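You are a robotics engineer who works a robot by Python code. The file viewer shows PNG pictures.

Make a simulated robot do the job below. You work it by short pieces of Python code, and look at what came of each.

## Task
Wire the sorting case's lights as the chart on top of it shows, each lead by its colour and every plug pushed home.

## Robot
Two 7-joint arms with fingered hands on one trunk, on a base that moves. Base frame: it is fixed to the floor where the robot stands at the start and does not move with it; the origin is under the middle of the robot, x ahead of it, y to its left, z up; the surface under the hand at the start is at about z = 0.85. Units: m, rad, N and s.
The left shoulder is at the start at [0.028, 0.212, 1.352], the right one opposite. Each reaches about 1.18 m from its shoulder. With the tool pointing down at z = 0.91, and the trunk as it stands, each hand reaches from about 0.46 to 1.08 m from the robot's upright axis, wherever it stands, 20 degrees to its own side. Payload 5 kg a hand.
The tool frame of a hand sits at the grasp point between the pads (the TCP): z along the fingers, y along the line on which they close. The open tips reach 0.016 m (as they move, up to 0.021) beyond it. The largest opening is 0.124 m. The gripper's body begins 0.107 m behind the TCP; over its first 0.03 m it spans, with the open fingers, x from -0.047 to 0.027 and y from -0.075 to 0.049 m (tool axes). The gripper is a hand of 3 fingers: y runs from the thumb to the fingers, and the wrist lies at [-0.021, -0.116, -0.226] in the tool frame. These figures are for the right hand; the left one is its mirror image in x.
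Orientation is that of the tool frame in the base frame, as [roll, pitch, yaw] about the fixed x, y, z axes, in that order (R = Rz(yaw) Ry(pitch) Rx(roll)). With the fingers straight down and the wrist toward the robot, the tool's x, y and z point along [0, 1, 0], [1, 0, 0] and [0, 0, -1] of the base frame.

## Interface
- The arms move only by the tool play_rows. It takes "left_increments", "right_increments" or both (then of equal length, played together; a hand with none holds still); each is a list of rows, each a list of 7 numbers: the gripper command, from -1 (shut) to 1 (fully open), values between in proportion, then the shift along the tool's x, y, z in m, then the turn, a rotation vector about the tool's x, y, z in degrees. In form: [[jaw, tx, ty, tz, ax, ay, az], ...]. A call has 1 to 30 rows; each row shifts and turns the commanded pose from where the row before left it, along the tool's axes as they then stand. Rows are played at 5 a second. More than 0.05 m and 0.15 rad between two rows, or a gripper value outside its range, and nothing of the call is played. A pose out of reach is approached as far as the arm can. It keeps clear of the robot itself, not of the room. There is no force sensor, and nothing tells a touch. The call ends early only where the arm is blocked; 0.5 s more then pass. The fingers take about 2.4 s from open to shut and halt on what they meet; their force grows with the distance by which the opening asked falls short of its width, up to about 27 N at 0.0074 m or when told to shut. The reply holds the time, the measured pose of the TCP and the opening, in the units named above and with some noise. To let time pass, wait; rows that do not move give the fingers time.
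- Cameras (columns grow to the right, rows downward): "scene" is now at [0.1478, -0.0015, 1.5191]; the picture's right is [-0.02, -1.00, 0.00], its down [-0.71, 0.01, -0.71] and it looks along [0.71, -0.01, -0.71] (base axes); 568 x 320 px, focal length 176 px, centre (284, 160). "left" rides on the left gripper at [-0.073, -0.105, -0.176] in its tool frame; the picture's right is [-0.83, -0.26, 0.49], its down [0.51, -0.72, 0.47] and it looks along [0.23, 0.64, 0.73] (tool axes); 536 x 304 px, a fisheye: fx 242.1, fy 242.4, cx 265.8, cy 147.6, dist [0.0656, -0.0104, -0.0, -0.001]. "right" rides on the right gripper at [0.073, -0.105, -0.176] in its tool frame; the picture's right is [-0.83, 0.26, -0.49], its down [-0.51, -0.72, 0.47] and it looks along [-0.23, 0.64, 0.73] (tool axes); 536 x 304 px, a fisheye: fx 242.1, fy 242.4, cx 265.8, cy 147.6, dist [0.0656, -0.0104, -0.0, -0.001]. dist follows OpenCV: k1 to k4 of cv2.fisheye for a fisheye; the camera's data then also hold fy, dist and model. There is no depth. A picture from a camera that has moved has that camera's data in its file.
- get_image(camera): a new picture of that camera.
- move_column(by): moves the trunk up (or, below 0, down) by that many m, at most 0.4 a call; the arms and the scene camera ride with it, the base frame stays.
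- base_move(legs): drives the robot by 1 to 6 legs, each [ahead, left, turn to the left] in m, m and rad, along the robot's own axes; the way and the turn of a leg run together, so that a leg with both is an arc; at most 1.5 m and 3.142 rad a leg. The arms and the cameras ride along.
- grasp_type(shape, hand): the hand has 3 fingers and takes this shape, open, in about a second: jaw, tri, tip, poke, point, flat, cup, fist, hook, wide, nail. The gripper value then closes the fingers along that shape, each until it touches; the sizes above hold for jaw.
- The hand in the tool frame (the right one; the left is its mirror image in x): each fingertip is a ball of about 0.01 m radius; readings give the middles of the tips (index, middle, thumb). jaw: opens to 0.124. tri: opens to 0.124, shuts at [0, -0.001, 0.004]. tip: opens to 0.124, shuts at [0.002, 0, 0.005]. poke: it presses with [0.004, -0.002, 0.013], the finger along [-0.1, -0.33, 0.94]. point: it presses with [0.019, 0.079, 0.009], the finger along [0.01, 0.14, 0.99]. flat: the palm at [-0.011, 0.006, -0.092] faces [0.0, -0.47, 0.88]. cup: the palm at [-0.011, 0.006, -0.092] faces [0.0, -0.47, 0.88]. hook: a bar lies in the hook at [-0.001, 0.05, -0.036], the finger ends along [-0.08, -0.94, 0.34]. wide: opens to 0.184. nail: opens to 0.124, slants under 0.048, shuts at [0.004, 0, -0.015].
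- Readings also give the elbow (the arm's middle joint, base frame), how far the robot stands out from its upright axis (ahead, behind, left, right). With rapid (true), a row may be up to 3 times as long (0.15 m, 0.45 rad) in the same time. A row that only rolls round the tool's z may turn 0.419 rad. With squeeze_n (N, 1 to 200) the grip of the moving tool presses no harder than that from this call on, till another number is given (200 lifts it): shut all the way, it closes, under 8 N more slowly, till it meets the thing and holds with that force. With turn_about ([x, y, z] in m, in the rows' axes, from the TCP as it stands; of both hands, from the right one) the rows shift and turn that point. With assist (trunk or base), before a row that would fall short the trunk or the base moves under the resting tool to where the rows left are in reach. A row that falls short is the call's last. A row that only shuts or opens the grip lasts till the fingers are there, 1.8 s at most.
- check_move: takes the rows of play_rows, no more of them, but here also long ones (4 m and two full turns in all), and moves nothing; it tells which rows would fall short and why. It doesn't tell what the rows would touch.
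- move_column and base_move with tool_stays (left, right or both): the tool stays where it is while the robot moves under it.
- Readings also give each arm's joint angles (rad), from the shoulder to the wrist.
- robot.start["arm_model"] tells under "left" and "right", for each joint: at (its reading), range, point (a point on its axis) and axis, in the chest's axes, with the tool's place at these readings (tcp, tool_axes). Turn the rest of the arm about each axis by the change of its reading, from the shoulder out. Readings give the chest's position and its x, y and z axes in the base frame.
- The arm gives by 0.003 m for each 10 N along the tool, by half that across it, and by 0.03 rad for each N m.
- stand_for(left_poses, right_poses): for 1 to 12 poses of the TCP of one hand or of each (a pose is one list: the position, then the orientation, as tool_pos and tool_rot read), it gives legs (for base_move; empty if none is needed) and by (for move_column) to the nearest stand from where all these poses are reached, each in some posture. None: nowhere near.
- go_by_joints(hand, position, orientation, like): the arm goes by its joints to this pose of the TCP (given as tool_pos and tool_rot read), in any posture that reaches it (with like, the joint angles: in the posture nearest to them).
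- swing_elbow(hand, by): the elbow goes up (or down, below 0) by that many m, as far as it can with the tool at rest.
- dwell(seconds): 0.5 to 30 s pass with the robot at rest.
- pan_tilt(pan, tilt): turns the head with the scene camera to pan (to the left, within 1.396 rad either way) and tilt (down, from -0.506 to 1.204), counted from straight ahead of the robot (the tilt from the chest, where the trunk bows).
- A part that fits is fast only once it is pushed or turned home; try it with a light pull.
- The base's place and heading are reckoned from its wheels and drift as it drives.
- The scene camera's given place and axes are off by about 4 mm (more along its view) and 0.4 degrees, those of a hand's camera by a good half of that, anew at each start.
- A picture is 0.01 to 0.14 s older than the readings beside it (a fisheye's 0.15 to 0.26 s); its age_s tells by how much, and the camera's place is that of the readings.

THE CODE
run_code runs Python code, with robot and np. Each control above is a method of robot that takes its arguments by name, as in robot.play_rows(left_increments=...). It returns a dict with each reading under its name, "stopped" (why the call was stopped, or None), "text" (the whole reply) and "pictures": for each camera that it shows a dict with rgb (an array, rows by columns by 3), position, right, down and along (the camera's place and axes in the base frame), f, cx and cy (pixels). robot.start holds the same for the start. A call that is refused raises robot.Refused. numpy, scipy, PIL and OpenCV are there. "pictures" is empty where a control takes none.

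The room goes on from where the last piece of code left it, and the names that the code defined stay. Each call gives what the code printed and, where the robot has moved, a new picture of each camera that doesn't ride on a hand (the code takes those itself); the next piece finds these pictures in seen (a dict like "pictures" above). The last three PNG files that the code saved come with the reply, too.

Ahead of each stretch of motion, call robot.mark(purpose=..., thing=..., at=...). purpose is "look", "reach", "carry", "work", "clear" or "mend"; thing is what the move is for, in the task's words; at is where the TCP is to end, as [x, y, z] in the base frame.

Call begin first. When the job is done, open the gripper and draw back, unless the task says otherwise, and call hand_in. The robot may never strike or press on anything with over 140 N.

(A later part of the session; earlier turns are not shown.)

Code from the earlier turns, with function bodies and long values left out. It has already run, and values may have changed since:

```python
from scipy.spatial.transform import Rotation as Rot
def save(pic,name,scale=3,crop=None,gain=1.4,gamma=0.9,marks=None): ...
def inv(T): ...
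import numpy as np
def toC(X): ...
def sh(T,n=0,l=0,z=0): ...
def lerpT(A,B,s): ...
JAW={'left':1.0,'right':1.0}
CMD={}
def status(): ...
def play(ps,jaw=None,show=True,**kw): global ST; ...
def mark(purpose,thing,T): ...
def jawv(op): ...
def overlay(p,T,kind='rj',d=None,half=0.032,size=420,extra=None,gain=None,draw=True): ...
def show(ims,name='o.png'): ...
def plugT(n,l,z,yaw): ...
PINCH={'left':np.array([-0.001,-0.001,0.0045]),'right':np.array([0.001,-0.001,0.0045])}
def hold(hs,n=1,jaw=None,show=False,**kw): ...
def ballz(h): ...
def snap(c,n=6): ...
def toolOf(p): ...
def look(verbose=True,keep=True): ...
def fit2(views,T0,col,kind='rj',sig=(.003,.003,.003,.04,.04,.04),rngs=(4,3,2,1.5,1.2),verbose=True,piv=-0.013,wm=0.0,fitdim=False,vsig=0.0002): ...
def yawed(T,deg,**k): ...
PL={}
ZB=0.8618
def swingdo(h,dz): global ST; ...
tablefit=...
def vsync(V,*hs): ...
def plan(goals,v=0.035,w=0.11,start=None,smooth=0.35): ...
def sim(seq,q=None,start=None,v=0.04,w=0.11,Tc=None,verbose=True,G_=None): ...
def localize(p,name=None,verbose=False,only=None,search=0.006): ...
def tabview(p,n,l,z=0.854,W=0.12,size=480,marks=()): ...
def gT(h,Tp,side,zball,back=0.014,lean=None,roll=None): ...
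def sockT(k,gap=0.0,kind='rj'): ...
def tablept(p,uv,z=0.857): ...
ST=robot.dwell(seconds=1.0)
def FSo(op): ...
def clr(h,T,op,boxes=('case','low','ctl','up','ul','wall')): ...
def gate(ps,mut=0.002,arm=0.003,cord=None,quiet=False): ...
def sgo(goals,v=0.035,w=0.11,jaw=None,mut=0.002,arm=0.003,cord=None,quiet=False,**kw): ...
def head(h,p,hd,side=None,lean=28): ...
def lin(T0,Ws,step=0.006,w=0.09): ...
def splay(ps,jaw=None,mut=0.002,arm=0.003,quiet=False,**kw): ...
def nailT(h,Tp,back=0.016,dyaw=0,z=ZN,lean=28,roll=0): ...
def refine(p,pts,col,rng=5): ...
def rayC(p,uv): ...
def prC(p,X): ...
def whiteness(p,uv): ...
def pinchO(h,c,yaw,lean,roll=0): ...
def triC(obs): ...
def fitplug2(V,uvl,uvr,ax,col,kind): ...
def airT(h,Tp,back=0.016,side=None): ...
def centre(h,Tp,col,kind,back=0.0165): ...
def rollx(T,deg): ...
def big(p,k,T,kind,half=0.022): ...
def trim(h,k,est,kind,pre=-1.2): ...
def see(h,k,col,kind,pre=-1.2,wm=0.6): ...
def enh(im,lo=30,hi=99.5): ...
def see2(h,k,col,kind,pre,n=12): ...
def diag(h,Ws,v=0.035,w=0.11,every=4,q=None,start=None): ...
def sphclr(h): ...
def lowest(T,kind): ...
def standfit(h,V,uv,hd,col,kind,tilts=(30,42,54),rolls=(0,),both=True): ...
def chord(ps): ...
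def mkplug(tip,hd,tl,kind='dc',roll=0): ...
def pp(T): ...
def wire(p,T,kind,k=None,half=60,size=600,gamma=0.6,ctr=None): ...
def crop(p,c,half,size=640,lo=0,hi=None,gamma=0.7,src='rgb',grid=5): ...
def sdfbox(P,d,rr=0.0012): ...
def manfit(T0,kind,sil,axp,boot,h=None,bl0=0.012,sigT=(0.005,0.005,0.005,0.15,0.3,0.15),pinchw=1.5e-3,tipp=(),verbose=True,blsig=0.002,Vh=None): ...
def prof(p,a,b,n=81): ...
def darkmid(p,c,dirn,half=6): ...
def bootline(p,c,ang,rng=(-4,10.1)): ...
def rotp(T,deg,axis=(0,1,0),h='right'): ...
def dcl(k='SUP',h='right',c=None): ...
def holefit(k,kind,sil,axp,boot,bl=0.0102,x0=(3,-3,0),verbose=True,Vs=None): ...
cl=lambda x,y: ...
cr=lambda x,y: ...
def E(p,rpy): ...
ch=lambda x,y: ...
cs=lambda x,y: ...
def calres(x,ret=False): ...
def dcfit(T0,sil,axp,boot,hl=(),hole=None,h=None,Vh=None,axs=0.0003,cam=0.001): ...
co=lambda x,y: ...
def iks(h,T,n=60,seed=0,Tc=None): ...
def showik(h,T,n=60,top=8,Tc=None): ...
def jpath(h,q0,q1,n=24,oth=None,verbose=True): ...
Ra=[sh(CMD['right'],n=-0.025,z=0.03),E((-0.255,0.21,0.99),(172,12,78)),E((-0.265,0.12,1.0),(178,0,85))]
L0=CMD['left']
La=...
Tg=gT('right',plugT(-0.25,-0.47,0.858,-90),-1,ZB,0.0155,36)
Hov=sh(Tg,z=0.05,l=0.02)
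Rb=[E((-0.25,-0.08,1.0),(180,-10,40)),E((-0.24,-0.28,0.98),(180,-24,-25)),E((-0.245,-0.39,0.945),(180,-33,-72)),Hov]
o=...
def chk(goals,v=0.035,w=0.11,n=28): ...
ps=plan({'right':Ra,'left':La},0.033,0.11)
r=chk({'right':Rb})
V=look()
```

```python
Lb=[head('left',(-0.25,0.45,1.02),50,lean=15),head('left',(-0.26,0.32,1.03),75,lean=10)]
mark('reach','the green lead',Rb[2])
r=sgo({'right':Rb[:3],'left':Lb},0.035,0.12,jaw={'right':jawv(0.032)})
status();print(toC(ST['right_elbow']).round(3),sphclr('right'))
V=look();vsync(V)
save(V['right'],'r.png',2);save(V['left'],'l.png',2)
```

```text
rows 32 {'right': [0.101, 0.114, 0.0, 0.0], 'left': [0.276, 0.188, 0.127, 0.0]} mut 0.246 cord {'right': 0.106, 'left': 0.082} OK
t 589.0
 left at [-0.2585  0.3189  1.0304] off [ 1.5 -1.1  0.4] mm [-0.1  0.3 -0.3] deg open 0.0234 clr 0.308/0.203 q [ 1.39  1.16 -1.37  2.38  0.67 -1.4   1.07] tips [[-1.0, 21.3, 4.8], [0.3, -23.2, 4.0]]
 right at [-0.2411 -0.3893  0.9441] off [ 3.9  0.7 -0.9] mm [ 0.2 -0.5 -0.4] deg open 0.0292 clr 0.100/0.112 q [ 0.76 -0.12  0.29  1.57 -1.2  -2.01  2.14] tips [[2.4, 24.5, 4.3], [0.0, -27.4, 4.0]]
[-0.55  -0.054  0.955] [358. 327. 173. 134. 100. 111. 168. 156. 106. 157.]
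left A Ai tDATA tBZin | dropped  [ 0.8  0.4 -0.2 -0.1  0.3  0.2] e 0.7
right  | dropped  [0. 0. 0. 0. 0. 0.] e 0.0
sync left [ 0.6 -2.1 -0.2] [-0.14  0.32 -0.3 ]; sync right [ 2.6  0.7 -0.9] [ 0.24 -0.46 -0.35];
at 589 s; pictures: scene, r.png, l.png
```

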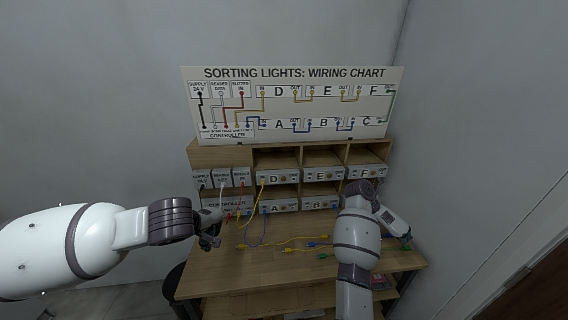

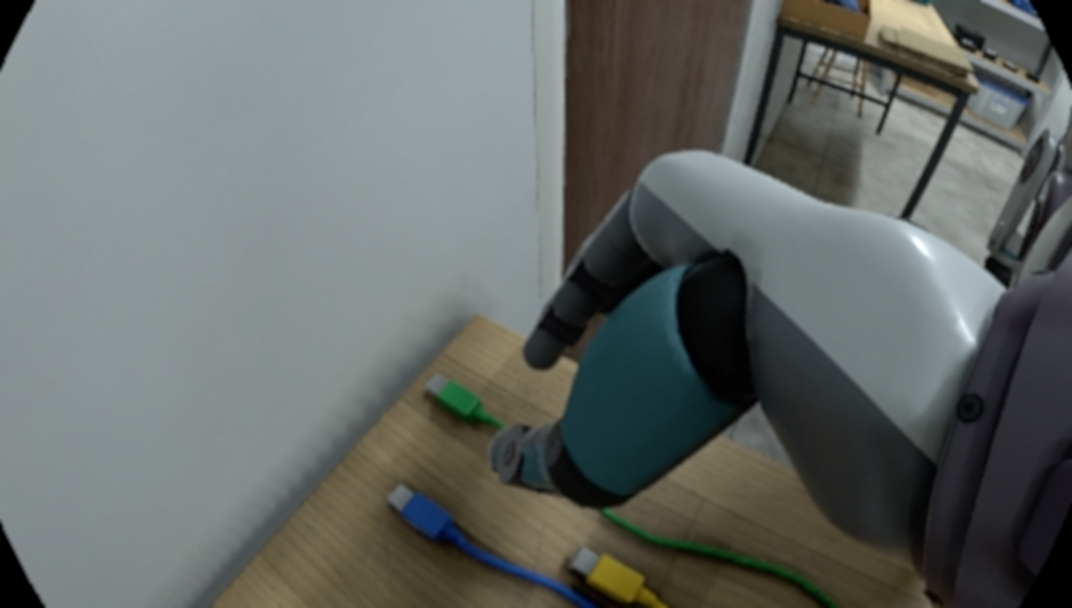

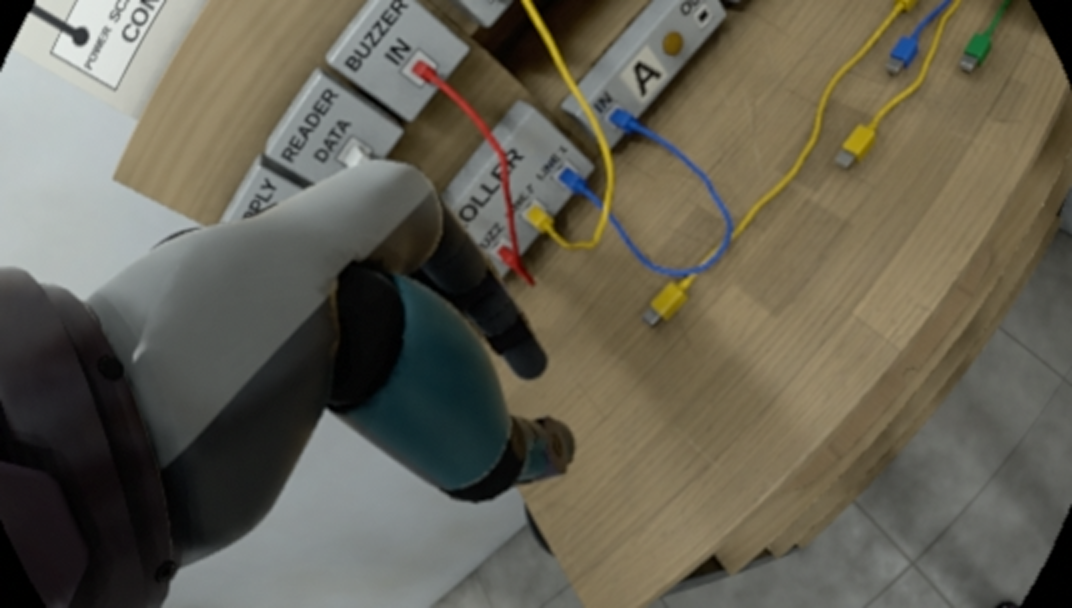

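```python
p=V['right']
for uv in [(476,315),(400,400),(300,502),(215,600),(560,352),(750,448)]: print('edge',tablept(p,np.array(uv)/2,0.8514).round(4))
a=tablept(p,np.array((443,388))/2,0.860);b=tablept(p,np.array((474,408))/2,0.860);print(a,b)
hd=np.degrees(np.arctan2(a[1]-b[1],a[0]-b[0]));print(hd)
Tg1=tablefit('right',V,plugT(a[0],a[1],0.858,hd),'green','rj')
Tb=tablefit('right',V,PL['blue3R'],'blue','rj');Ty=tablefit('right',V,PL['yel3R'],'yellow','rj')
print(PL['blue3R'][:3,3],PL['yel3R'][:3,3])
show([overlay(p,Tg1),overlay(p,Tb),overlay(p,Ty)])
```

```text
edge [-0.3204 -0.4953  0.8514]
edge [-0.2337 -0.4938  0.8514]
edge [-0.1407 -0.4978  0.8514]
edge [-0.0585 -0.4965  0.8514]
edge [-0.325  -0.4246  0.8514]
edge [-0.3234 -0.2819  0.8514]
[-0.25429501 -0.47067895  0.86      ] [-0.25378555 -0.44460499  0.86      ]
-91.1193608999814
plug [-0.2534 -0.4693  0.858 ] rpy [ -0.    0.  -92.2] d [-1.4  1.1 -0. ] sd [0.3 0.3 0.2] [0.1 0.1 1.1] n [33] mad px 0.11 
plug [-0.1827 -0.4383  0.858 ] rpy [  0.    0.  -89.5] d [ 0.8 -0.1 -0. ] sd [0.3 0.2 0.2] [0.1 0.1 0.6] n [54] mad px 0.13 
plug [-0.2099 -0.3327  0.858 ] rpy [ -0.  -0. -91.] d [ 0.9 -0.8 -0. ] sd [0.2 0.2 0.2] [0.1 0.1 0.7] n [53] mad px 0.13 
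[-0.18210528 -0.43748262  0.8579987 ] [-0.20890123 -0.33187683  0.8580011 ]
at 589 s; pictures: o.png
```

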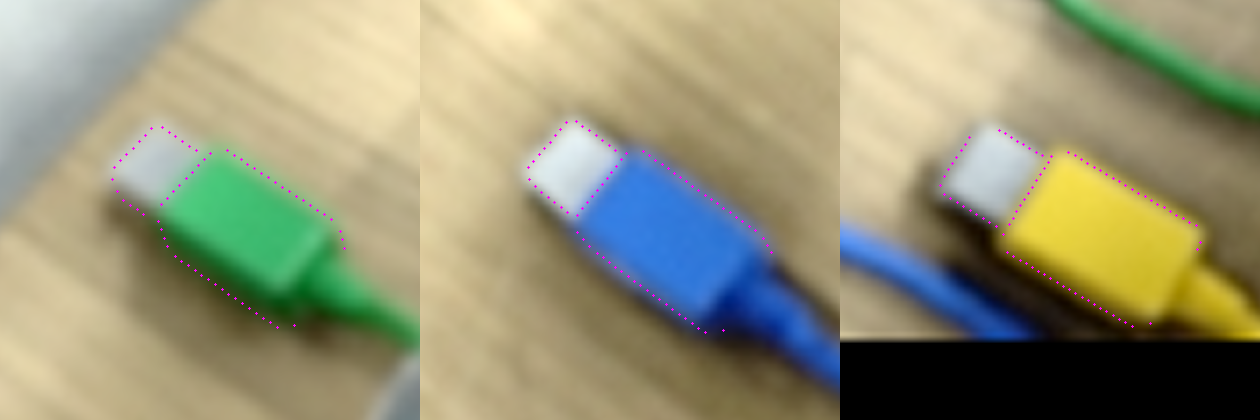

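```python
PL['grnR']=Tg1
LEAN=36
Tg=gT('right',Tg1,-1,ZB+0.001,0.0155,LEAN);Hv=sh(Tg,z=0.016)
W=[lerpT(CMD['right'],sh(Hv,z=0.02),0.7),Hv]
r=chk({'right':W+[Tg]})
mark('reach','the green lead',Tg)
r=sgo({'right':W},0.02,0.1,jaw={'right':jawv(0.03)})
status();print(toC(ST['right_elbow']).round(3),sphclr('right'),ballz('right'))
V={'right':localize(snap('right',8))};vsync(V,'right')
Tg1=tablefit('right',V,Tg1,'green','rj');show([overlay(V['right'],Tg1,size=500)])
save(V['right'],'r.png',2)
```

```text
every row is in reach
right fingertips at the last pose, as now bent (base frame): [[0.686, -0.443, 0.863], [0.711, -0.392, 0.904], [0.737, -0.437, 0.862]]
rows 8 {'right': [0.072, 0.049, 0.0, 0.001]} mut 0.295 cord {'right': 0.083} OK
t 590.8
 left at [-0.2586  0.3188  1.0302] off [0.7 0.9 0.4] mm [ 0.1 -0.  -0. ] deg open 0.0234 clr 0.307/0.203 q [ 1.39  1.16 -1.37  2.38  0.67 -1.4   1.07] tips [[-1.0, 21.3, 4.8], [0.3, -23.2, 4.0]]
 right at [-0.2545 -0.4508  0.8816] off [-0.8 -0.4 -0.3] mm [-0.2  0.2  0.1] deg open 0.0293 clr 0.071/0.048 q [ 0.88 -0.07  0.48  1.24 -1.24 -2.01  2.54] tips [[2.4, 24.5, 4.3], [0.0, -25.3, 2.6]]
[-0.51  -0.084  0.989] [346. 319. 154. 114.  77.  79. 119. 103.  71. 121.] [0.8796 0.8795]
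sync right [-1.7 -0.5  0.2] [-0.13  0.26  0.18]; 
plug [-0.2536 -0.4679  0.858 ] rpy [ -0.    0.  -91.4] d [-1.4 -0.4 -0. ] sd [0.4 0.3 0.2] [0.1 0.1 1.2] n [33] mad px 0.07
at 591 s; pictures: scene, o.png, r.png
```

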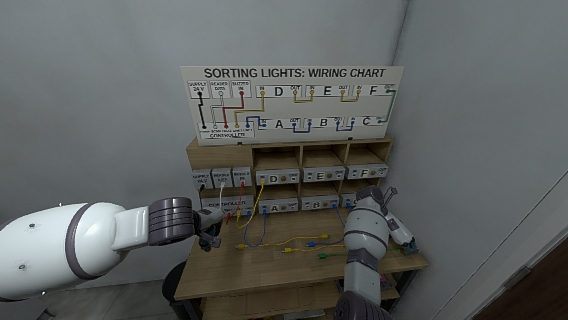

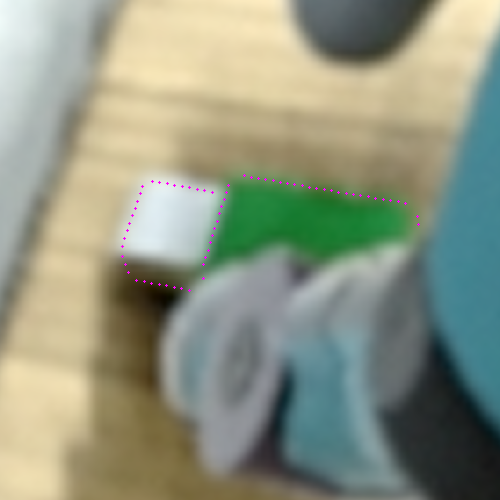

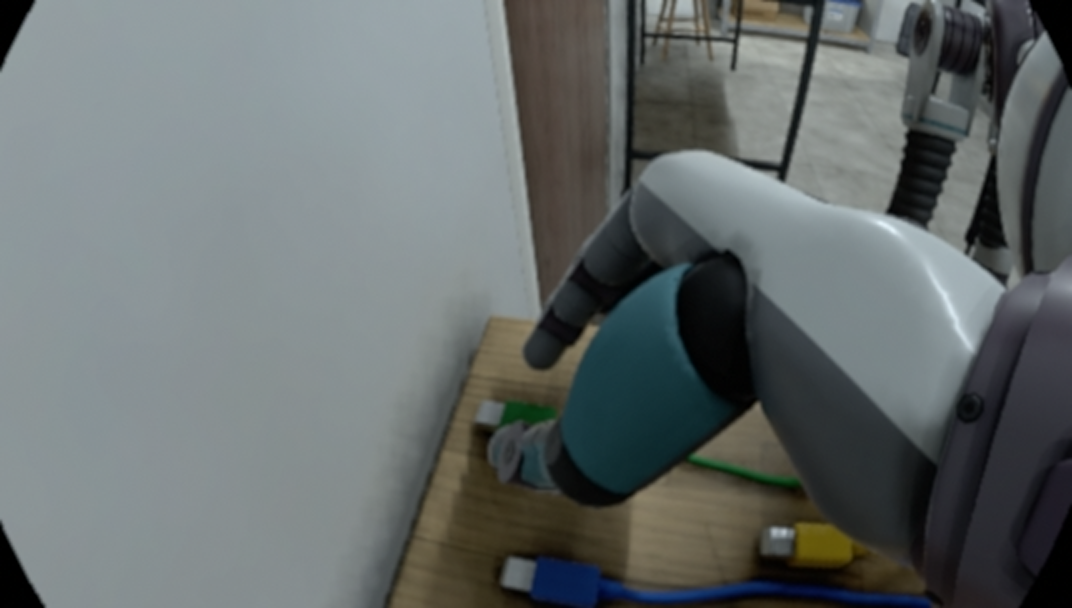

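```python
Tg=gT('right',Tg1,-1,ZB+0.0004,0.0158,LEAN)
mark('reach','the green lead',Tg)
r=play({'right':lin(CMD['right'],[sh(Tg,z=0.004),Tg],step=[0.006,0.002])},show=False)
status();print(ballz('right'))
```

```text
t 592.4
 left at [-0.2585  0.3188  1.0295] off [ 0.8  0.9 -0.3] mm [ 0.1 -0.  -0. ] deg open 0.0234 clr 0.308/0.204 q [ 1.39  1.16 -1.37  2.38  0.67 -1.4   1.07] tips [[-1.0, 21.3, 4.8], [0.3, -23.2, 4.0]]
 right at [-0.2514 -0.4479  0.8664] off [2.7 0.7 1.1] mm [0.1 0.3 0. ] deg open 0.0292 clr 0.067/0.035 q [ 0.86 -0.06  0.45  1.23 -1.2  -2.01  2.56] tips [[2.4, 24.5, 4.3], [1.5, -26.8, 3.5]]
[0.8643 0.8645]
at 592 s; pictures: scene
```

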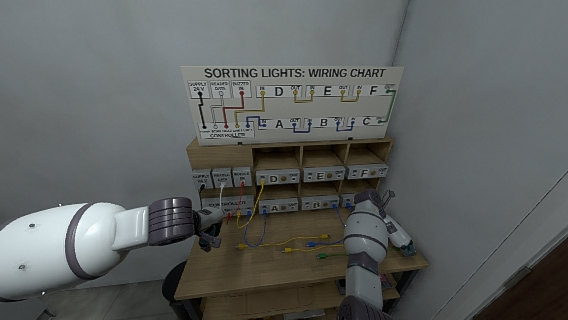

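```python
r=play({'right':lin(CMD['right'],[sh(CMD['right'],z=-0.0019,n=-0.0015)],step=0.0015)},show=False)
status();print(ballz('right'))
V={'right':localize(snap('right',8))}
T_1=tablefit('right',V,Tg1,'green','rj');g=inv(toolOf(V['right']))@T_1;print('pinch in plug',((inv(g)@np.r_[PINCH['right'],1])[:3]*1e3).round(1));show([overlay(V['right'],T_1,size=500)])
```

```text
t 593.3
 left at [-0.2588  0.3192  1.0292] off [ 0.6  1.2 -0.6] mm [ 0.1 -0.  -0. ] deg open 0.0234 clr 0.309/0.204 q [ 1.39  1.16 -1.37  2.38  0.67 -1.4   1.07] tips [[-1.0, 21.3, 4.8], [0.3, -23.2, 4.0]]
 right at [-0.2524 -0.449   0.8653] off [ 3.2 -0.3  1.9] mm [0.4 0.4 0.3] deg open 0.0303 clr 0.067/0.035 q [ 0.85 -0.06  0.45  1.23 -1.19 -2.    2.57] tips [[2.4, 24.5, 4.3], [1.4, -26.5, 3.0]]
[0.8631 0.8639]
plug [-0.2534 -0.4683  0.858 ] rpy [ -0.    0.  -89.9] d [ 0.4 -0.2 -0. ] sd [0.2 0.3 0.2] [0.1 0.1 1. ] n [49] mad px 0.07 
pinch in plug [-16.5   0.6   4.6]
at 593 s; pictures: scene, o.png
```

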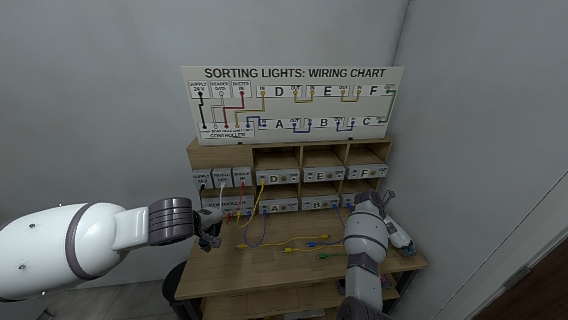

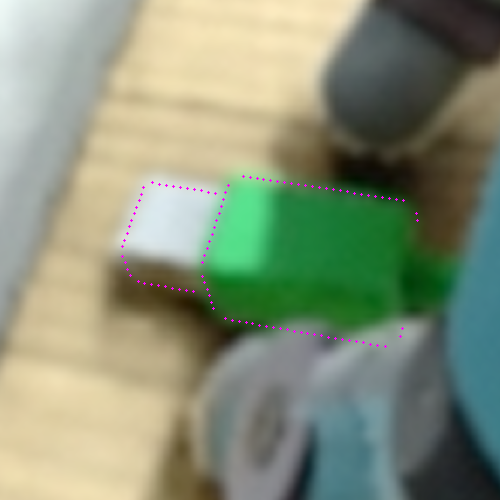

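```python
r=play({'right':lin(CMD['right'],[sh(CMD['right'],z=0.0007,n=0.0005)],step=0.0015)},show=False)
hold(['right'],1,jaw={'right':-1},squeeze_n=22)
status();print(ballz('right'))
V={'right':localize(snap('right',8))}
T_1=fit2([V['right']],T_1,'green','rj',sig=(0.002,0.002,0.0005,0.05,0.03,0.08),rngs=(4,3,2,1.5,1.2));g=inv(toolOf(V['right']))@T_1;print('pinch in plug',((inv(g)@np.r_[PINCH['right'],1])[:3]*1e3).round(1));show([overlay(V['right'],T_1,size=500)])
```

```text
t 594.7
 left at [-0.2584  0.3189  1.0296] off [ 0.9  1.  -0.2] mm [ 0.1 -0.  -0. ] deg open 0.0234 clr 0.308/0.204 q [ 1.39  1.16 -1.37  2.38  0.67 -1.4   1.07] tips [[-1.0, 21.3, 4.8], [0.3, -23.2, 4.0]]
 right at [-0.2508 -0.4482  0.8668] off [4.3 0.5 2.7] mm [0.4 0.3 0.3] deg open 0.0140 clr 0.067/0.034 q [ 0.85 -0.06  0.45  1.23 -1.19 -2.    2.57] tips [[2.6, 15.8, 5.4], [1.8, -22.0, 3.4]]
[0.8639 0.8653]
plug [-0.253  -0.4682  0.8579] rpy [  0.1  -0.2 -89.9] d [-0.1  0.4 -0.1] sd [0.3 0.5 0.5] [2.6 1.6 1.6] n [26] mad px 0.08 
pinch in plug [-16.9   1.7   5.3]
at 595 s; pictures: scene, o.png
```

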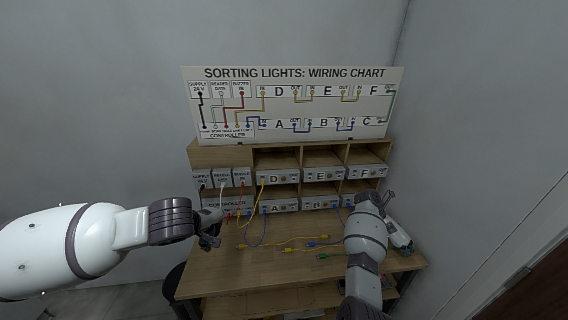

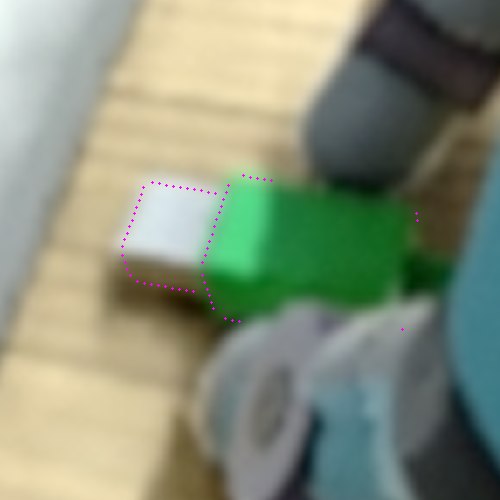

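```python
r=play({'right':lin(CMD['right'],[sh(CMD['right'],z=0.0021,n=0.0008)],step=0.0011)},show=False)
hold(['right'],1,jaw={'right':-1},squeeze_n=22)
status();print(ballz('right'))
V={'right':localize(snap('right',8))}
T_1=fit2([V['right']],T_1,'green','rj',sig=(0.002,0.002,0.0005,0.05,0.03,0.08),rngs=(4,3,2,1.5,1.2));g=inv(toolOf(V['right']))@T_1;print('pinch in plug',((inv(g)@np.r_[PINCH['right'],1])[:3]*1e3).round(1));show([overlay(V['right'],T_1,size=500)])
```

```text
t 596.5
 left at [-0.2602  0.3181  1.0292] off [-0.9  0.2 -0.6] mm [ 0.  -0.   0.1] deg open 0.0234 clr 0.310/0.203 q [ 1.38  1.16 -1.37  2.38  0.67 -1.4   1.07] tips [[-1.0, 21.3, 4.8], [0.3, -23.2, 4.0]]
 right at [-0.2535 -0.4518  0.8732] off [ 0.8 -3.1  7. ] mm [0.1 1.  0.1] deg open 0.0064 clr 0.069/0.040 q [ 0.86 -0.06  0.44  1.23 -1.2  -2.01  2.56] tips [[5.4, 6.1, 4.0], [-9.1, -7.4, -0.1]]
[0.8732 0.8678]
plug [-0.2585 -0.468   0.858 ] rpy [  0.3   0.1 -93.9] d [-0.2 -4.7  0.2] sd [0.5 0.9 0.5] [2.8 1.7 3.6] n [8] mad px 0.19 
pinch in plug [-13.9   4.3  11.8]
at 597 s; pictures: scene, o.png
```

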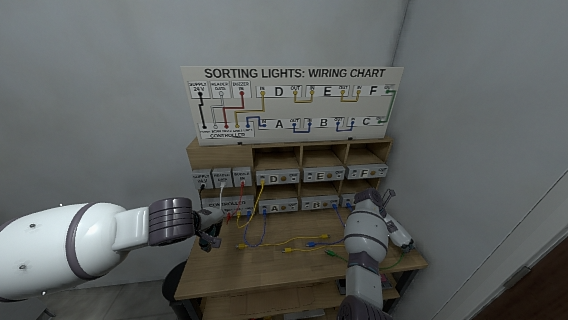

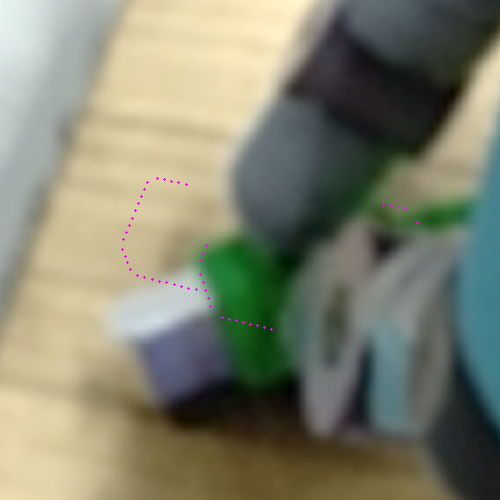

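```python
mark('mend','the green lead',sh(CMD['right'],z=0.025))
r=play({'right':lin(CMD['right'],[sh(CMD['right'],z=0.008),sh(CMD['right'],z=0.028,l=0.008)],step=[0.003,0.005])},jaw={'right':jawv(0.036)},show=False)
status();print(ballz('right'))
V={'right':localize(snap('right',8))};save(V['right'],'r.png',2)
show([tabview(V['right'],-0.26,-0.44,W=0.16,size=640)])
```

```text
t 599.2
 left at [-0.2594  0.3172  1.0298] off [-0.1 -0.7 -0. ] mm [ 0.1 -0.  -0. ] deg open 0.0234 clr 0.309/0.204 q [ 1.39  1.16 -1.37  2.38  0.67 -1.4   1.07] tips [[-1.0, 21.3, 4.8], [0.3, -23.2, 4.0]]
 right at [-0.2526 -0.4411  0.894 ] off [ 1.7 -0.5 -0.2] mm [ 0.  -0.1  0.1] deg open 0.0385 clr 0.070/0.062 q [ 0.88 -0.1   0.48  1.28 -1.27 -2.01  2.5 ] tips [[0.8, 27.9, 4.4], [-1.0, -29.5, 3.0]]
[0.8909 0.891 ]
at 599 s; pictures: scene, r.png, o.png
```

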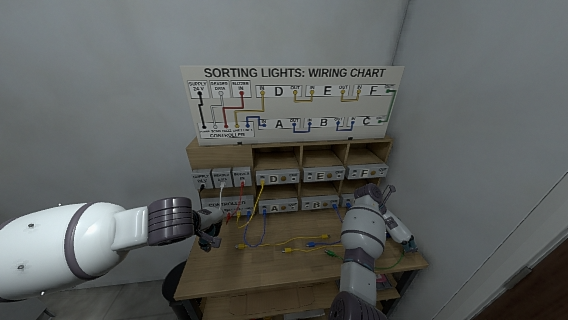

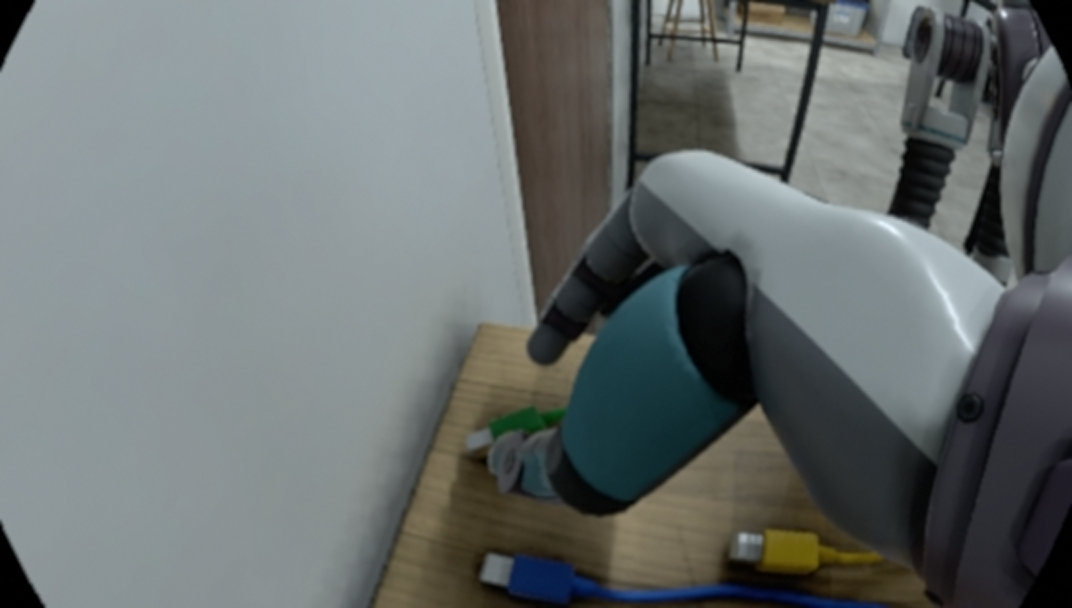

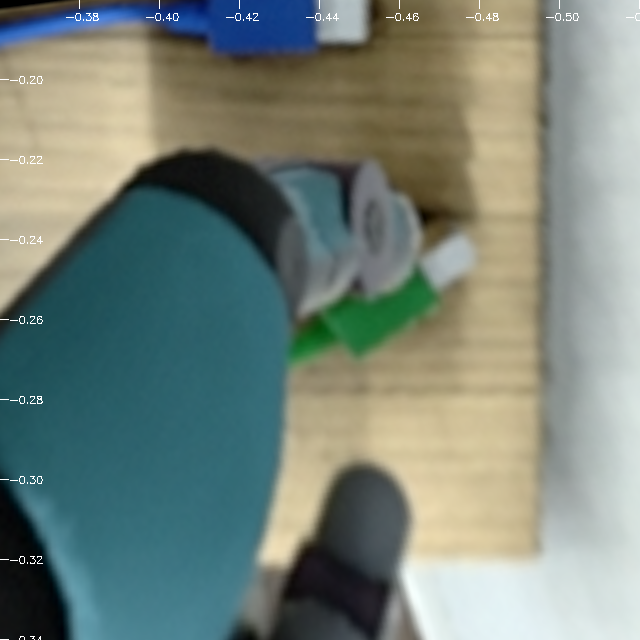

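```python
S=snap('scene',10)
a,_=crop(S,(375,250),60,size=640,gamma=0.8)
p=V['right'];b,_=crop(p,(255,215),30,size=640)
show([a,b])
Vl=localize(snap('left',8));save(Vl,'l.png',2)
```

```text
at 599 s; pictures: o.png, l.png
```

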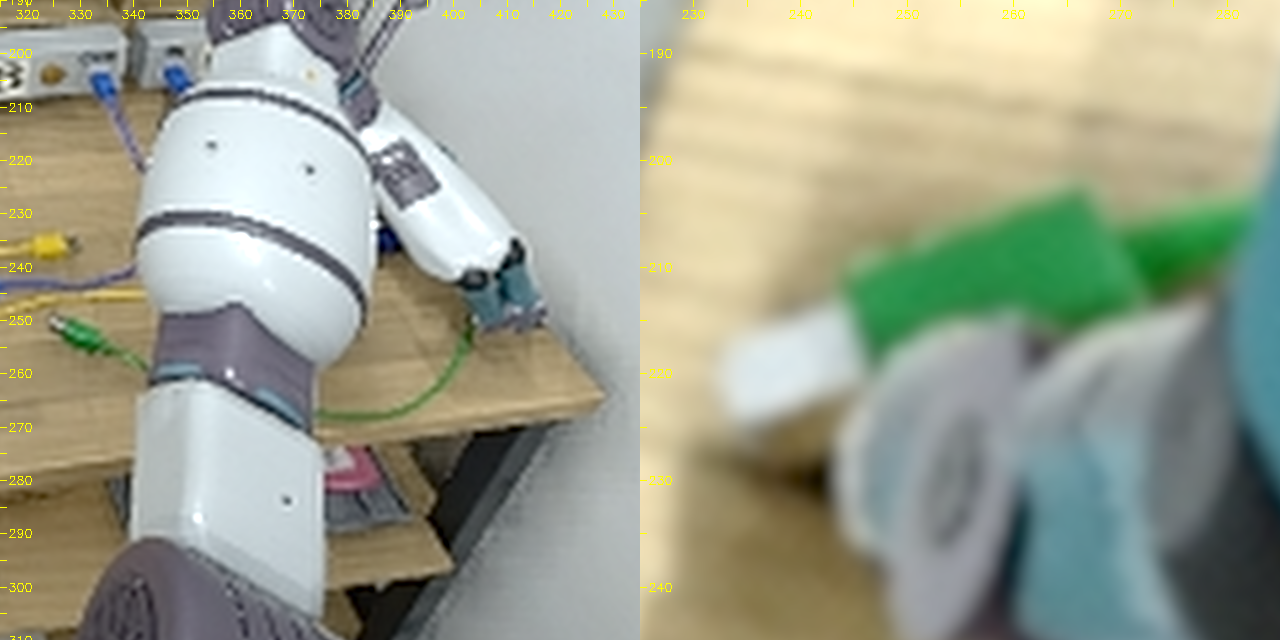

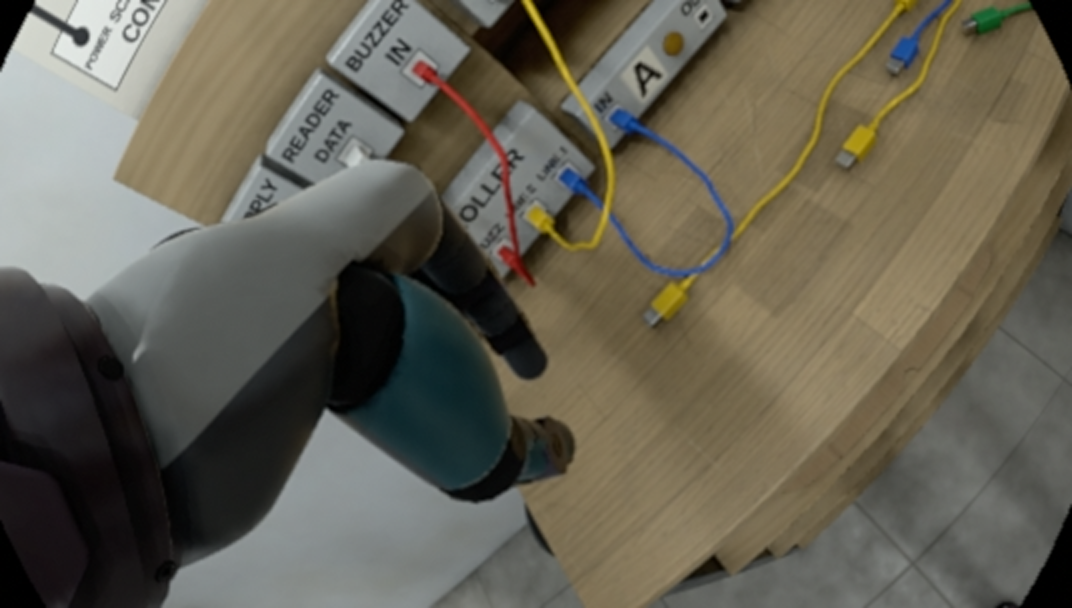

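```python
a=tablept(p,(245.5,215.5),0.8665);b=tablept(p,(269.3,208.3),0.8665);hd=np.degrees(np.arctan2(a[1]-b[1],a[0]-b[0]));print(a,b,hd,np.linalg.norm(a-b))
Ts_=rollx(plugT(a[0],a[1],0.8593,hd),-90)
Ts_=fit2([p],Ts_,'green','rj',sig=(.003,.003,3e-4,0.02,0.01,.08),rngs=(4,3,2,1.5,1.2))
Tf_=fit2([p],plugT(a[0],a[1],0.858,hd),'green','rj',sig=(.003,.003,3e-4,0.02,0.01,.08),rngs=(4,3,2,1.5,1.2))
c,_=crop(Vl,(492,12),20,size=420)
show([overlay(p,Ts_),overlay(p,Tf_),c])
print(tablept(Vl,(486,12.3),0.860),tablept(Vl,(499,8.5),0.860))
for uv in [(326.5,251),(334,254.5),(343,259),(376,268),(390,267),(400,260),(403.5,252)]:print(tablept(S,uv,0.855).round(3))
```

```text
[-0.24472937 -0.46300165  0.8665    ] [-0.25690535 -0.44216543  0.8665    ] -59.69941952915052 0.0241330152749775
plug [-0.2448 -0.4628  0.8587] rpy [-90.    4.9 -59.5] d [-0.2 -0.5 -0. ] sd [0.4 0.7 0.3] [1.1 0.6 2.2] n [30] mad px 0.07 
plug [-0.2443 -0.4633  0.858 ] rpy [  0.    0.  -56.4] d [ 0.5 -0.5 -0. ] sd [0.5 0.3 0.3] [1.1 0.6 1.3] n [25] mad px 0.08 
[-0.23058236 -0.10938463  0.86      ] [-0.24800911 -0.12972607  0.86      ]
[-0.23  -0.105  0.855]
[-0.248 -0.13   0.855]
[-0.271 -0.159  0.855]
[-0.32  -0.271  0.855]
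[-0.323 -0.327  0.855]
[-0.302 -0.384  0.855]
[-0.272 -0.422  0.855]
at 599 s; pictures: o.png
```

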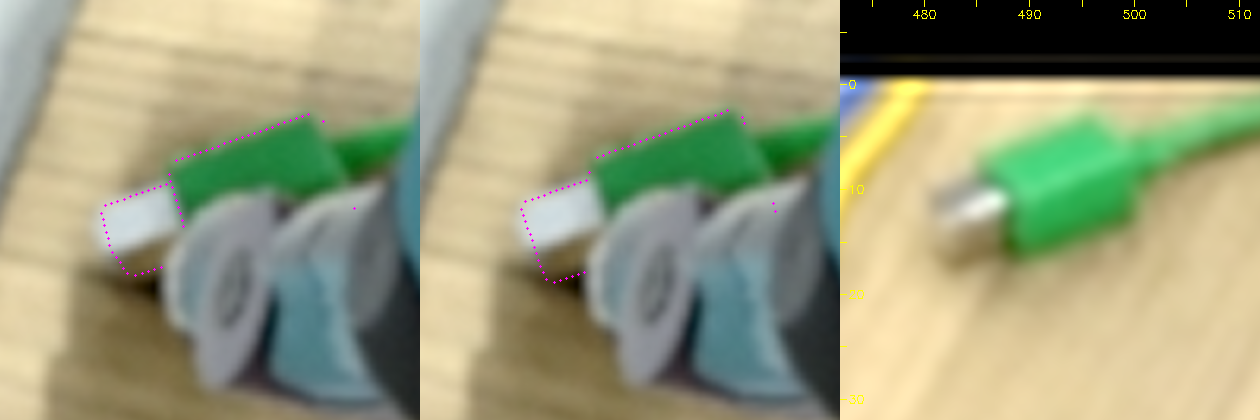

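```python
Tflat=plugT(*Ts_[:2,3],0.8593,-59.5)
for lean in (24,32):
  Hs=gT('right',Tflat,-1,0.8645,0.0155,lean)
  g=inv(Hs)@rollx(Tflat,-90)
  for ro in (0,180):
    H=rollx(sockT('Fout',-0.012,'rj'),ro)@inv(g);print(lean,ro,pp(H),'wrist',(H@np.array([-0.021,-0.116,-0.226,1]))[:3].round(3),np.round(clr('right',H,0.014),3))
    if H[1,2]<0:
        o=iks('right',H,120);o=[x for x in o if x[2]>0.0];o.sort(key=lambda x:(np.sign(x[0][5]),x[0][2]))
        for q,l,a,b,el in o[::max(1,len(o)//10)]:print('   ',q.round(2),'lim %.2f arm %.3f hand %.3f'%(l,a,b),el.round(2))
```

```text
24 0 (array([-0.018, -0.449,  1.076]), array([-90.,   0., -24.])) wrist [-0.129 -0.647  1.192] [-0.165  9.     0.169]
24 180 (array([-0.018, -0.431,  1.078]), array([90.,  0., 24.])) wrist [-0.129 -0.233  0.962] [0.006 0.    0.096]
    [ 1.61  0.57 -2.19  1.14 -0.33 -2.    2.18] lim 0.01 arm 0.038 hand 0.018 [-0.45 -0.35  1.25]
    [ 1.39  0.64 -1.74  1.14 -0.72 -1.89  1.98] lim 0.12 arm 0.035 hand 0.018 [-0.49 -0.37  1.18]
    [ 0.94  0.53 -0.82  1.14 -1.4  -1.52  1.77] lim 0.49 arm 0.033 hand 0.018 [-0.56 -0.32  1.04]
    [ 0.85  0.44 -0.58  1.14 -1.59 -1.39  1.76] lim 0.61 arm 0.033 hand 0.018 [-0.57 -0.28  1.01]
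    [ 0.77 -0.01  0.22  1.14 -2.44 -0.94  1.99] lim 0.39 arm 0.013 hand 0.018 [-0.55 -0.1   0.96]
    [ 0.99 -0.35  0.95  1.14  2.83 -0.86  2.54] lim 0.03 arm 0.042 hand 0.018 [-0.48  0.03  1.03]
    [ 1.47  0.63 -1.9   1.14  2.55  1.94 -1.1 ] lim 0.07 arm 0.036 hand 0.018 [-0.47 -0.36  1.21]
    [ 0.77  0.24 -0.2   1.14  1.2   1.17 -1.34] lim 0.64 arm 0.017 hand 0.018 [-0.57 -0.21  0.97]
    [ 0.78 -0.05  0.29  1.14  0.61  0.92 -1.11] lim 0.35 arm 0.014 hand 0.018 [-0.55 -0.08  0.96]
    [ 1.04 -0.38  1.06  1.14 -0.45  0.88 -0.53] lim 0.02 arm 0.048 hand 0.018 [-0.47  0.04  1.05]
32 0 (array([-0.019, -0.448,  1.076]), array([-90.,   0., -32.])) wrist [-0.156 -0.629  1.192] [-0.162  9.     0.169]
32 180 (array([-0.019, -0.431,  1.078]), array([90.,  0., 32.])) wrist [-0.156 -0.251  0.962] [0.006 0.    0.096]
    [ 1.75  0.53 -2.5   1.23 -0.15 -1.99  2.4 ] lim 0.02 arm 0.043 hand 0.031 [-0.43 -0.34  1.3 ]
    [ 1.55  0.67 -2.05  1.23 -0.56 -1.9   2.16] lim 0.10 arm 0.038 hand 0.031 [-0.48 -0.38  1.23]
    [ 1.01  0.66 -1.06  1.23 -1.23 -1.55  1.88] lim 0.46 arm 0.034 hand 0.031 [-0.57 -0.37  1.08]
    [ 0.81  0.5  -0.59  1.23 -1.57 -1.3   1.83] lim 0.71 arm 0.032 hand 0.031 [-0.59 -0.31  1.01]
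    [ 0.71  0.03  0.19  1.23 -2.42 -0.82  2.08] lim 0.43 arm 0.008 hand 0.031 [-0.58 -0.12  0.94]
    [ 0.77 -0.14  0.47  1.23 -2.86 -0.73  2.32] lim 0.00 arm 0.013 hand 0.031 [-0.55 -0.05  0.96]
    [ 1.58  0.66 -2.11  1.23  2.64  1.92 -0.95] lim 0.09 arm 0.038 hand 0.031 [-0.47 -0.38  1.24]
    [ 0.76  0.43 -0.44  1.23  1.45  1.21 -1.3 ] lim 0.80 arm 0.024 hand 0.031 [-0.6  -0.28  0.99]
    [ 0.7   0.06  0.15  1.23  0.79  0.84 -1.1 ] lim 0.46 arm 0.007 hand 0.031 [-0.58 -0.13  0.94]
    [ 0.83 -0.24  0.66  1.23 -0.03  0.71 -0.63] lim 0.16 arm 0.021 hand 0.031 [-0.53 -0.01  0.98]
    [ 1.75 -0.23  2.5   1.23 -1.89  1.54 -0.03] lim 0.07 arm 0.063 hand 0.031 [-0.35 -0.03  1.3 ]
at 599 s; pictures: none, as the robot has not moved
```

```python
PL['grnR']=Ts_
Tg2=plugT(-0.231,-0.108,0.858,49)
Hv=sh(gT('right',Tg2,-1,ZB,0.0155,34),z=0.035)
W=[sh(CMD['right'],z=0.03,l=0.02),E((-0.24,-0.32,0.96),(180,-30,-48)),E((-0.24,-0.2,0.95),(180,-32,10)),sh(Hv,z=0.012,l=-0.015),Hv]
print(pp(Hv));r=chk({'right':W});q=diag('right',W,every=5)
mark('reach','the green lead',Hv)
r=sgo({'right':W},0.03,0.12,jaw={'right':jawv(0.03)})
status();print(toC(ST['right_elbow']).round(3),sphclr('right'),ballz('right'))
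V=look();vsync(V)
save(V['right'],'r.png',2);show([tabview(V['right'],-0.23,-0.12,W=0.16,size=640),tabview(V['left'],-0.23,-0.12,W=0.16,size=640)])
```

```text
(array([-0.243, -0.123,  0.9  ]), array([180., -34.,  49.]))
every row is in reach
right fingertips at the last pose, as now bent (base frame): [[0.71, -0.123, 0.896], [0.658, -0.142, 0.94], [0.661, -0.093, 0.897]]
0 [-0.25 -0.44  0.89] [ 0.88 -0.11  0.49  1.29 -1.28 -2.01  2.49] j6 0.00 arm 0.071 elb [-0.51 -0.07  0.99]
5 [-0.25 -0.41  0.93] [ 0.86 -0.18  0.48  1.41 -1.37 -1.99  2.35] j6 0.02 arm 0.078 elb [-0.51 -0.03  0.99]
10 [-0.24 -0.34  0.95] [ 0.7  -0.27  0.32  1.72 -1.28 -1.83  1.92] j2 0.14 arm 0.112 elb [-0.57  0.02  0.95]
15 [-0.24 -0.28  0.96] [ 0.51 -0.29  0.19  1.98 -1.06 -1.65  1.56] j2 0.11 arm 0.136 elb [-0.65  0.04  0.92]
20 [-0.24 -0.22  0.95] [ 0.34 -0.23  0.11  2.16 -0.7  -1.49  1.23] j2 0.17 arm 0.169 elb [-0.73  0.03  0.89]
25 [-0.24 -0.17  0.93] [ 0.24 -0.08  0.1   2.22 -0.2  -1.38  0.94] j4 0.30 arm 0.185 elb [-0.78 -0.04  0.87]
30 [-0.24 -0.13  0.91] [ 0.2   0.04  0.09  2.18  0.12 -1.3   0.76] j4 0.34 arm 0.159 elb [-0.81 -0.09  0.87]
32 [-0.24 -0.12  0.9 ] [ 0.19  0.03  0.08  2.17  0.11 -1.28  0.76] j4 0.34 arm 0.153 elb [-0.81 -0.09  0.87]
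rows 31 {'right': [0.069, 0.062, 0.0, 0.001]} mut 0.211 cord {'right': 0.091} OK
t 606.3
 left at [-0.259   0.3172  1.0299] off [ 0.3 -0.8  0.1] mm [ 0.1 -0.  -0. ] deg open 0.0234 clr 0.308/0.204 q [ 1.38  1.16 -1.37  2.38  0.67 -1.4   1.07] tips [[-1.0, 21.3, 4.8], [0.3, -23.2, 4.0]]
 right at [-0.2394 -0.1237  0.9012] off [ 3.3 -0.8  1.2] mm [-0.1 -0.  -0.1] deg open 0.0272 clr 0.153/0.068 q [ 0.22  0.45 -0.2   2.16  0.17 -1.22  1.23] tips [[2.2, 23.8, 6.7], [0.7, -25.7, 4.2]]
[-0.819 -0.272  0.921] [282. 226. 155. 197. 198. 201. 198. 205. 189. 153.] [0.8969 0.8981]
left A Ai tDATA tBZin | dropped  [ 0.2  0.6 -0.2 -0.2  0.1  0.1] e 0.7
right Aout Bin Cout A Ao Bo Bi C | dropped  [-1.3  1.5  0.1 -0.3 -0.5 -0.4] e 0.5
sync left [ 0.  -0.4  0.1] [-0.    0.   -0.01]; sync right [2.  1.3 0.1] [-0.05 -0.03 -0.03];
at 606 s; pictures: scene, r.png, o.png
```

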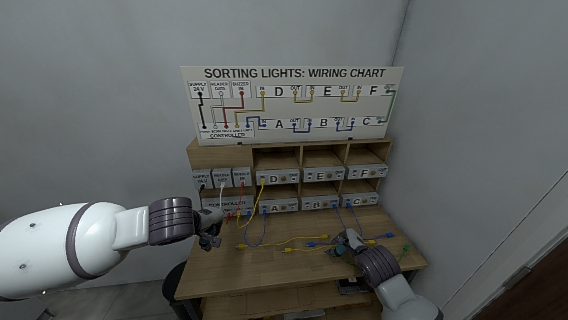

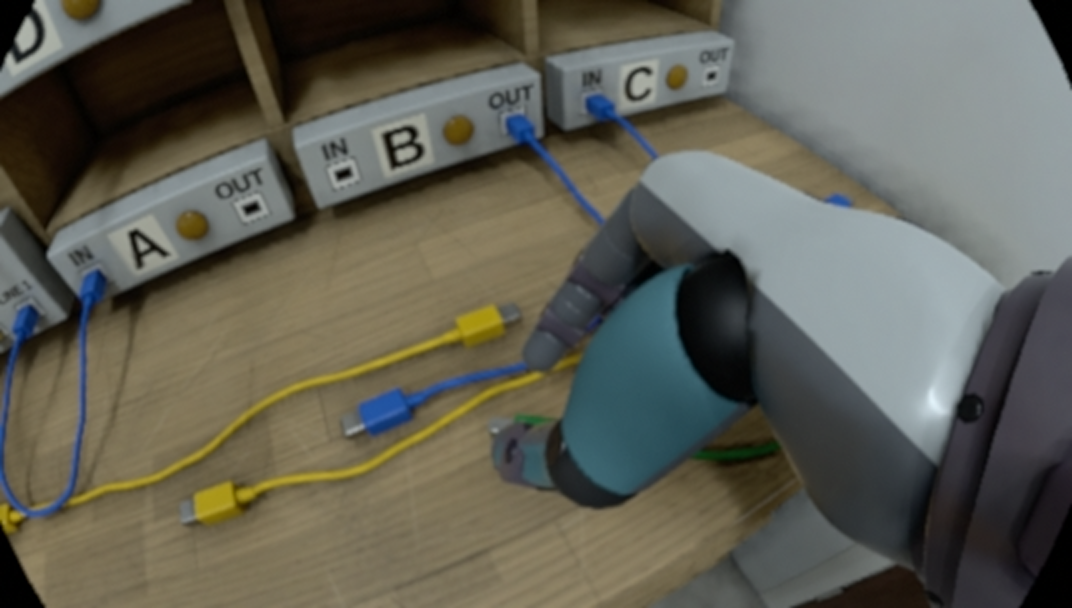

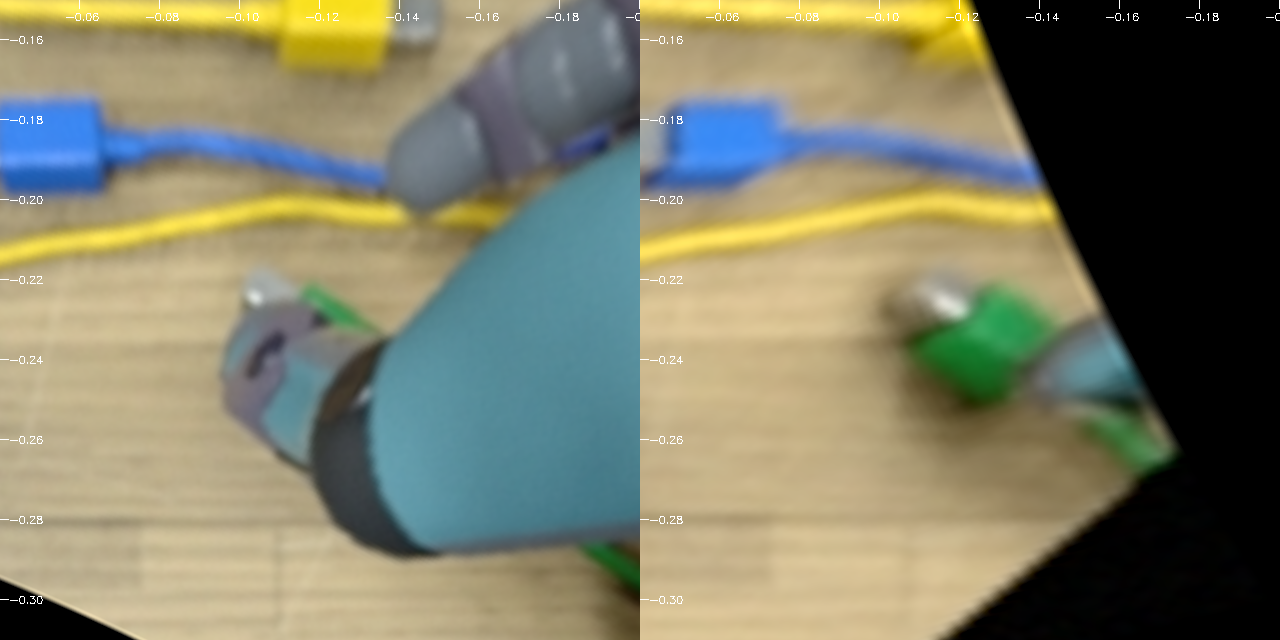

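```python
outs=[]
for nm,T0 in (('flat',plugT(-0.2305,-0.109,0.858,49)),('side',rollx(plugT(-0.2305,-0.109,0.8593,49),90))):
    T=fit2([Vl,V['left'],V['right']],T0,'green','rj',sig=(.003,.003,3e-4,0.02,0.01,.1),rngs=(3,2,1.5,1.2,1.2));outs.append(T)
show([wire(Vl,T,'rj',half=16,size=320,gamma=0.5) for T in outs]+[wire(V['right'],T,'rj',half=24,size=320,gamma=0.5) for T in outs])
a,_=crop(Vl,(492,13),14,size=560);b,_=crop(V['right'],(258,214),20,size=560);show([a,b],'w.png')
```

```text
plug [-0.2326 -0.1129  0.8584] rpy [-0.2 -0.1 55.9] d [-4.2 -2.5  0.3] sd [0.6 0.3 0.3] [1.1 0.6 1.4] n [20, 20, 16] mad px 0.17 
plug [-0.2329 -0.1119  0.8599] rpy [89.7 10.4 49.1] d [-3.5  3.   0.2] sd [0.4 0.4 0.3] [1.1 0.6 2. ] n [20, 18, 18] mad px 0.25
at 606 s; pictures: o.png, w.png
```

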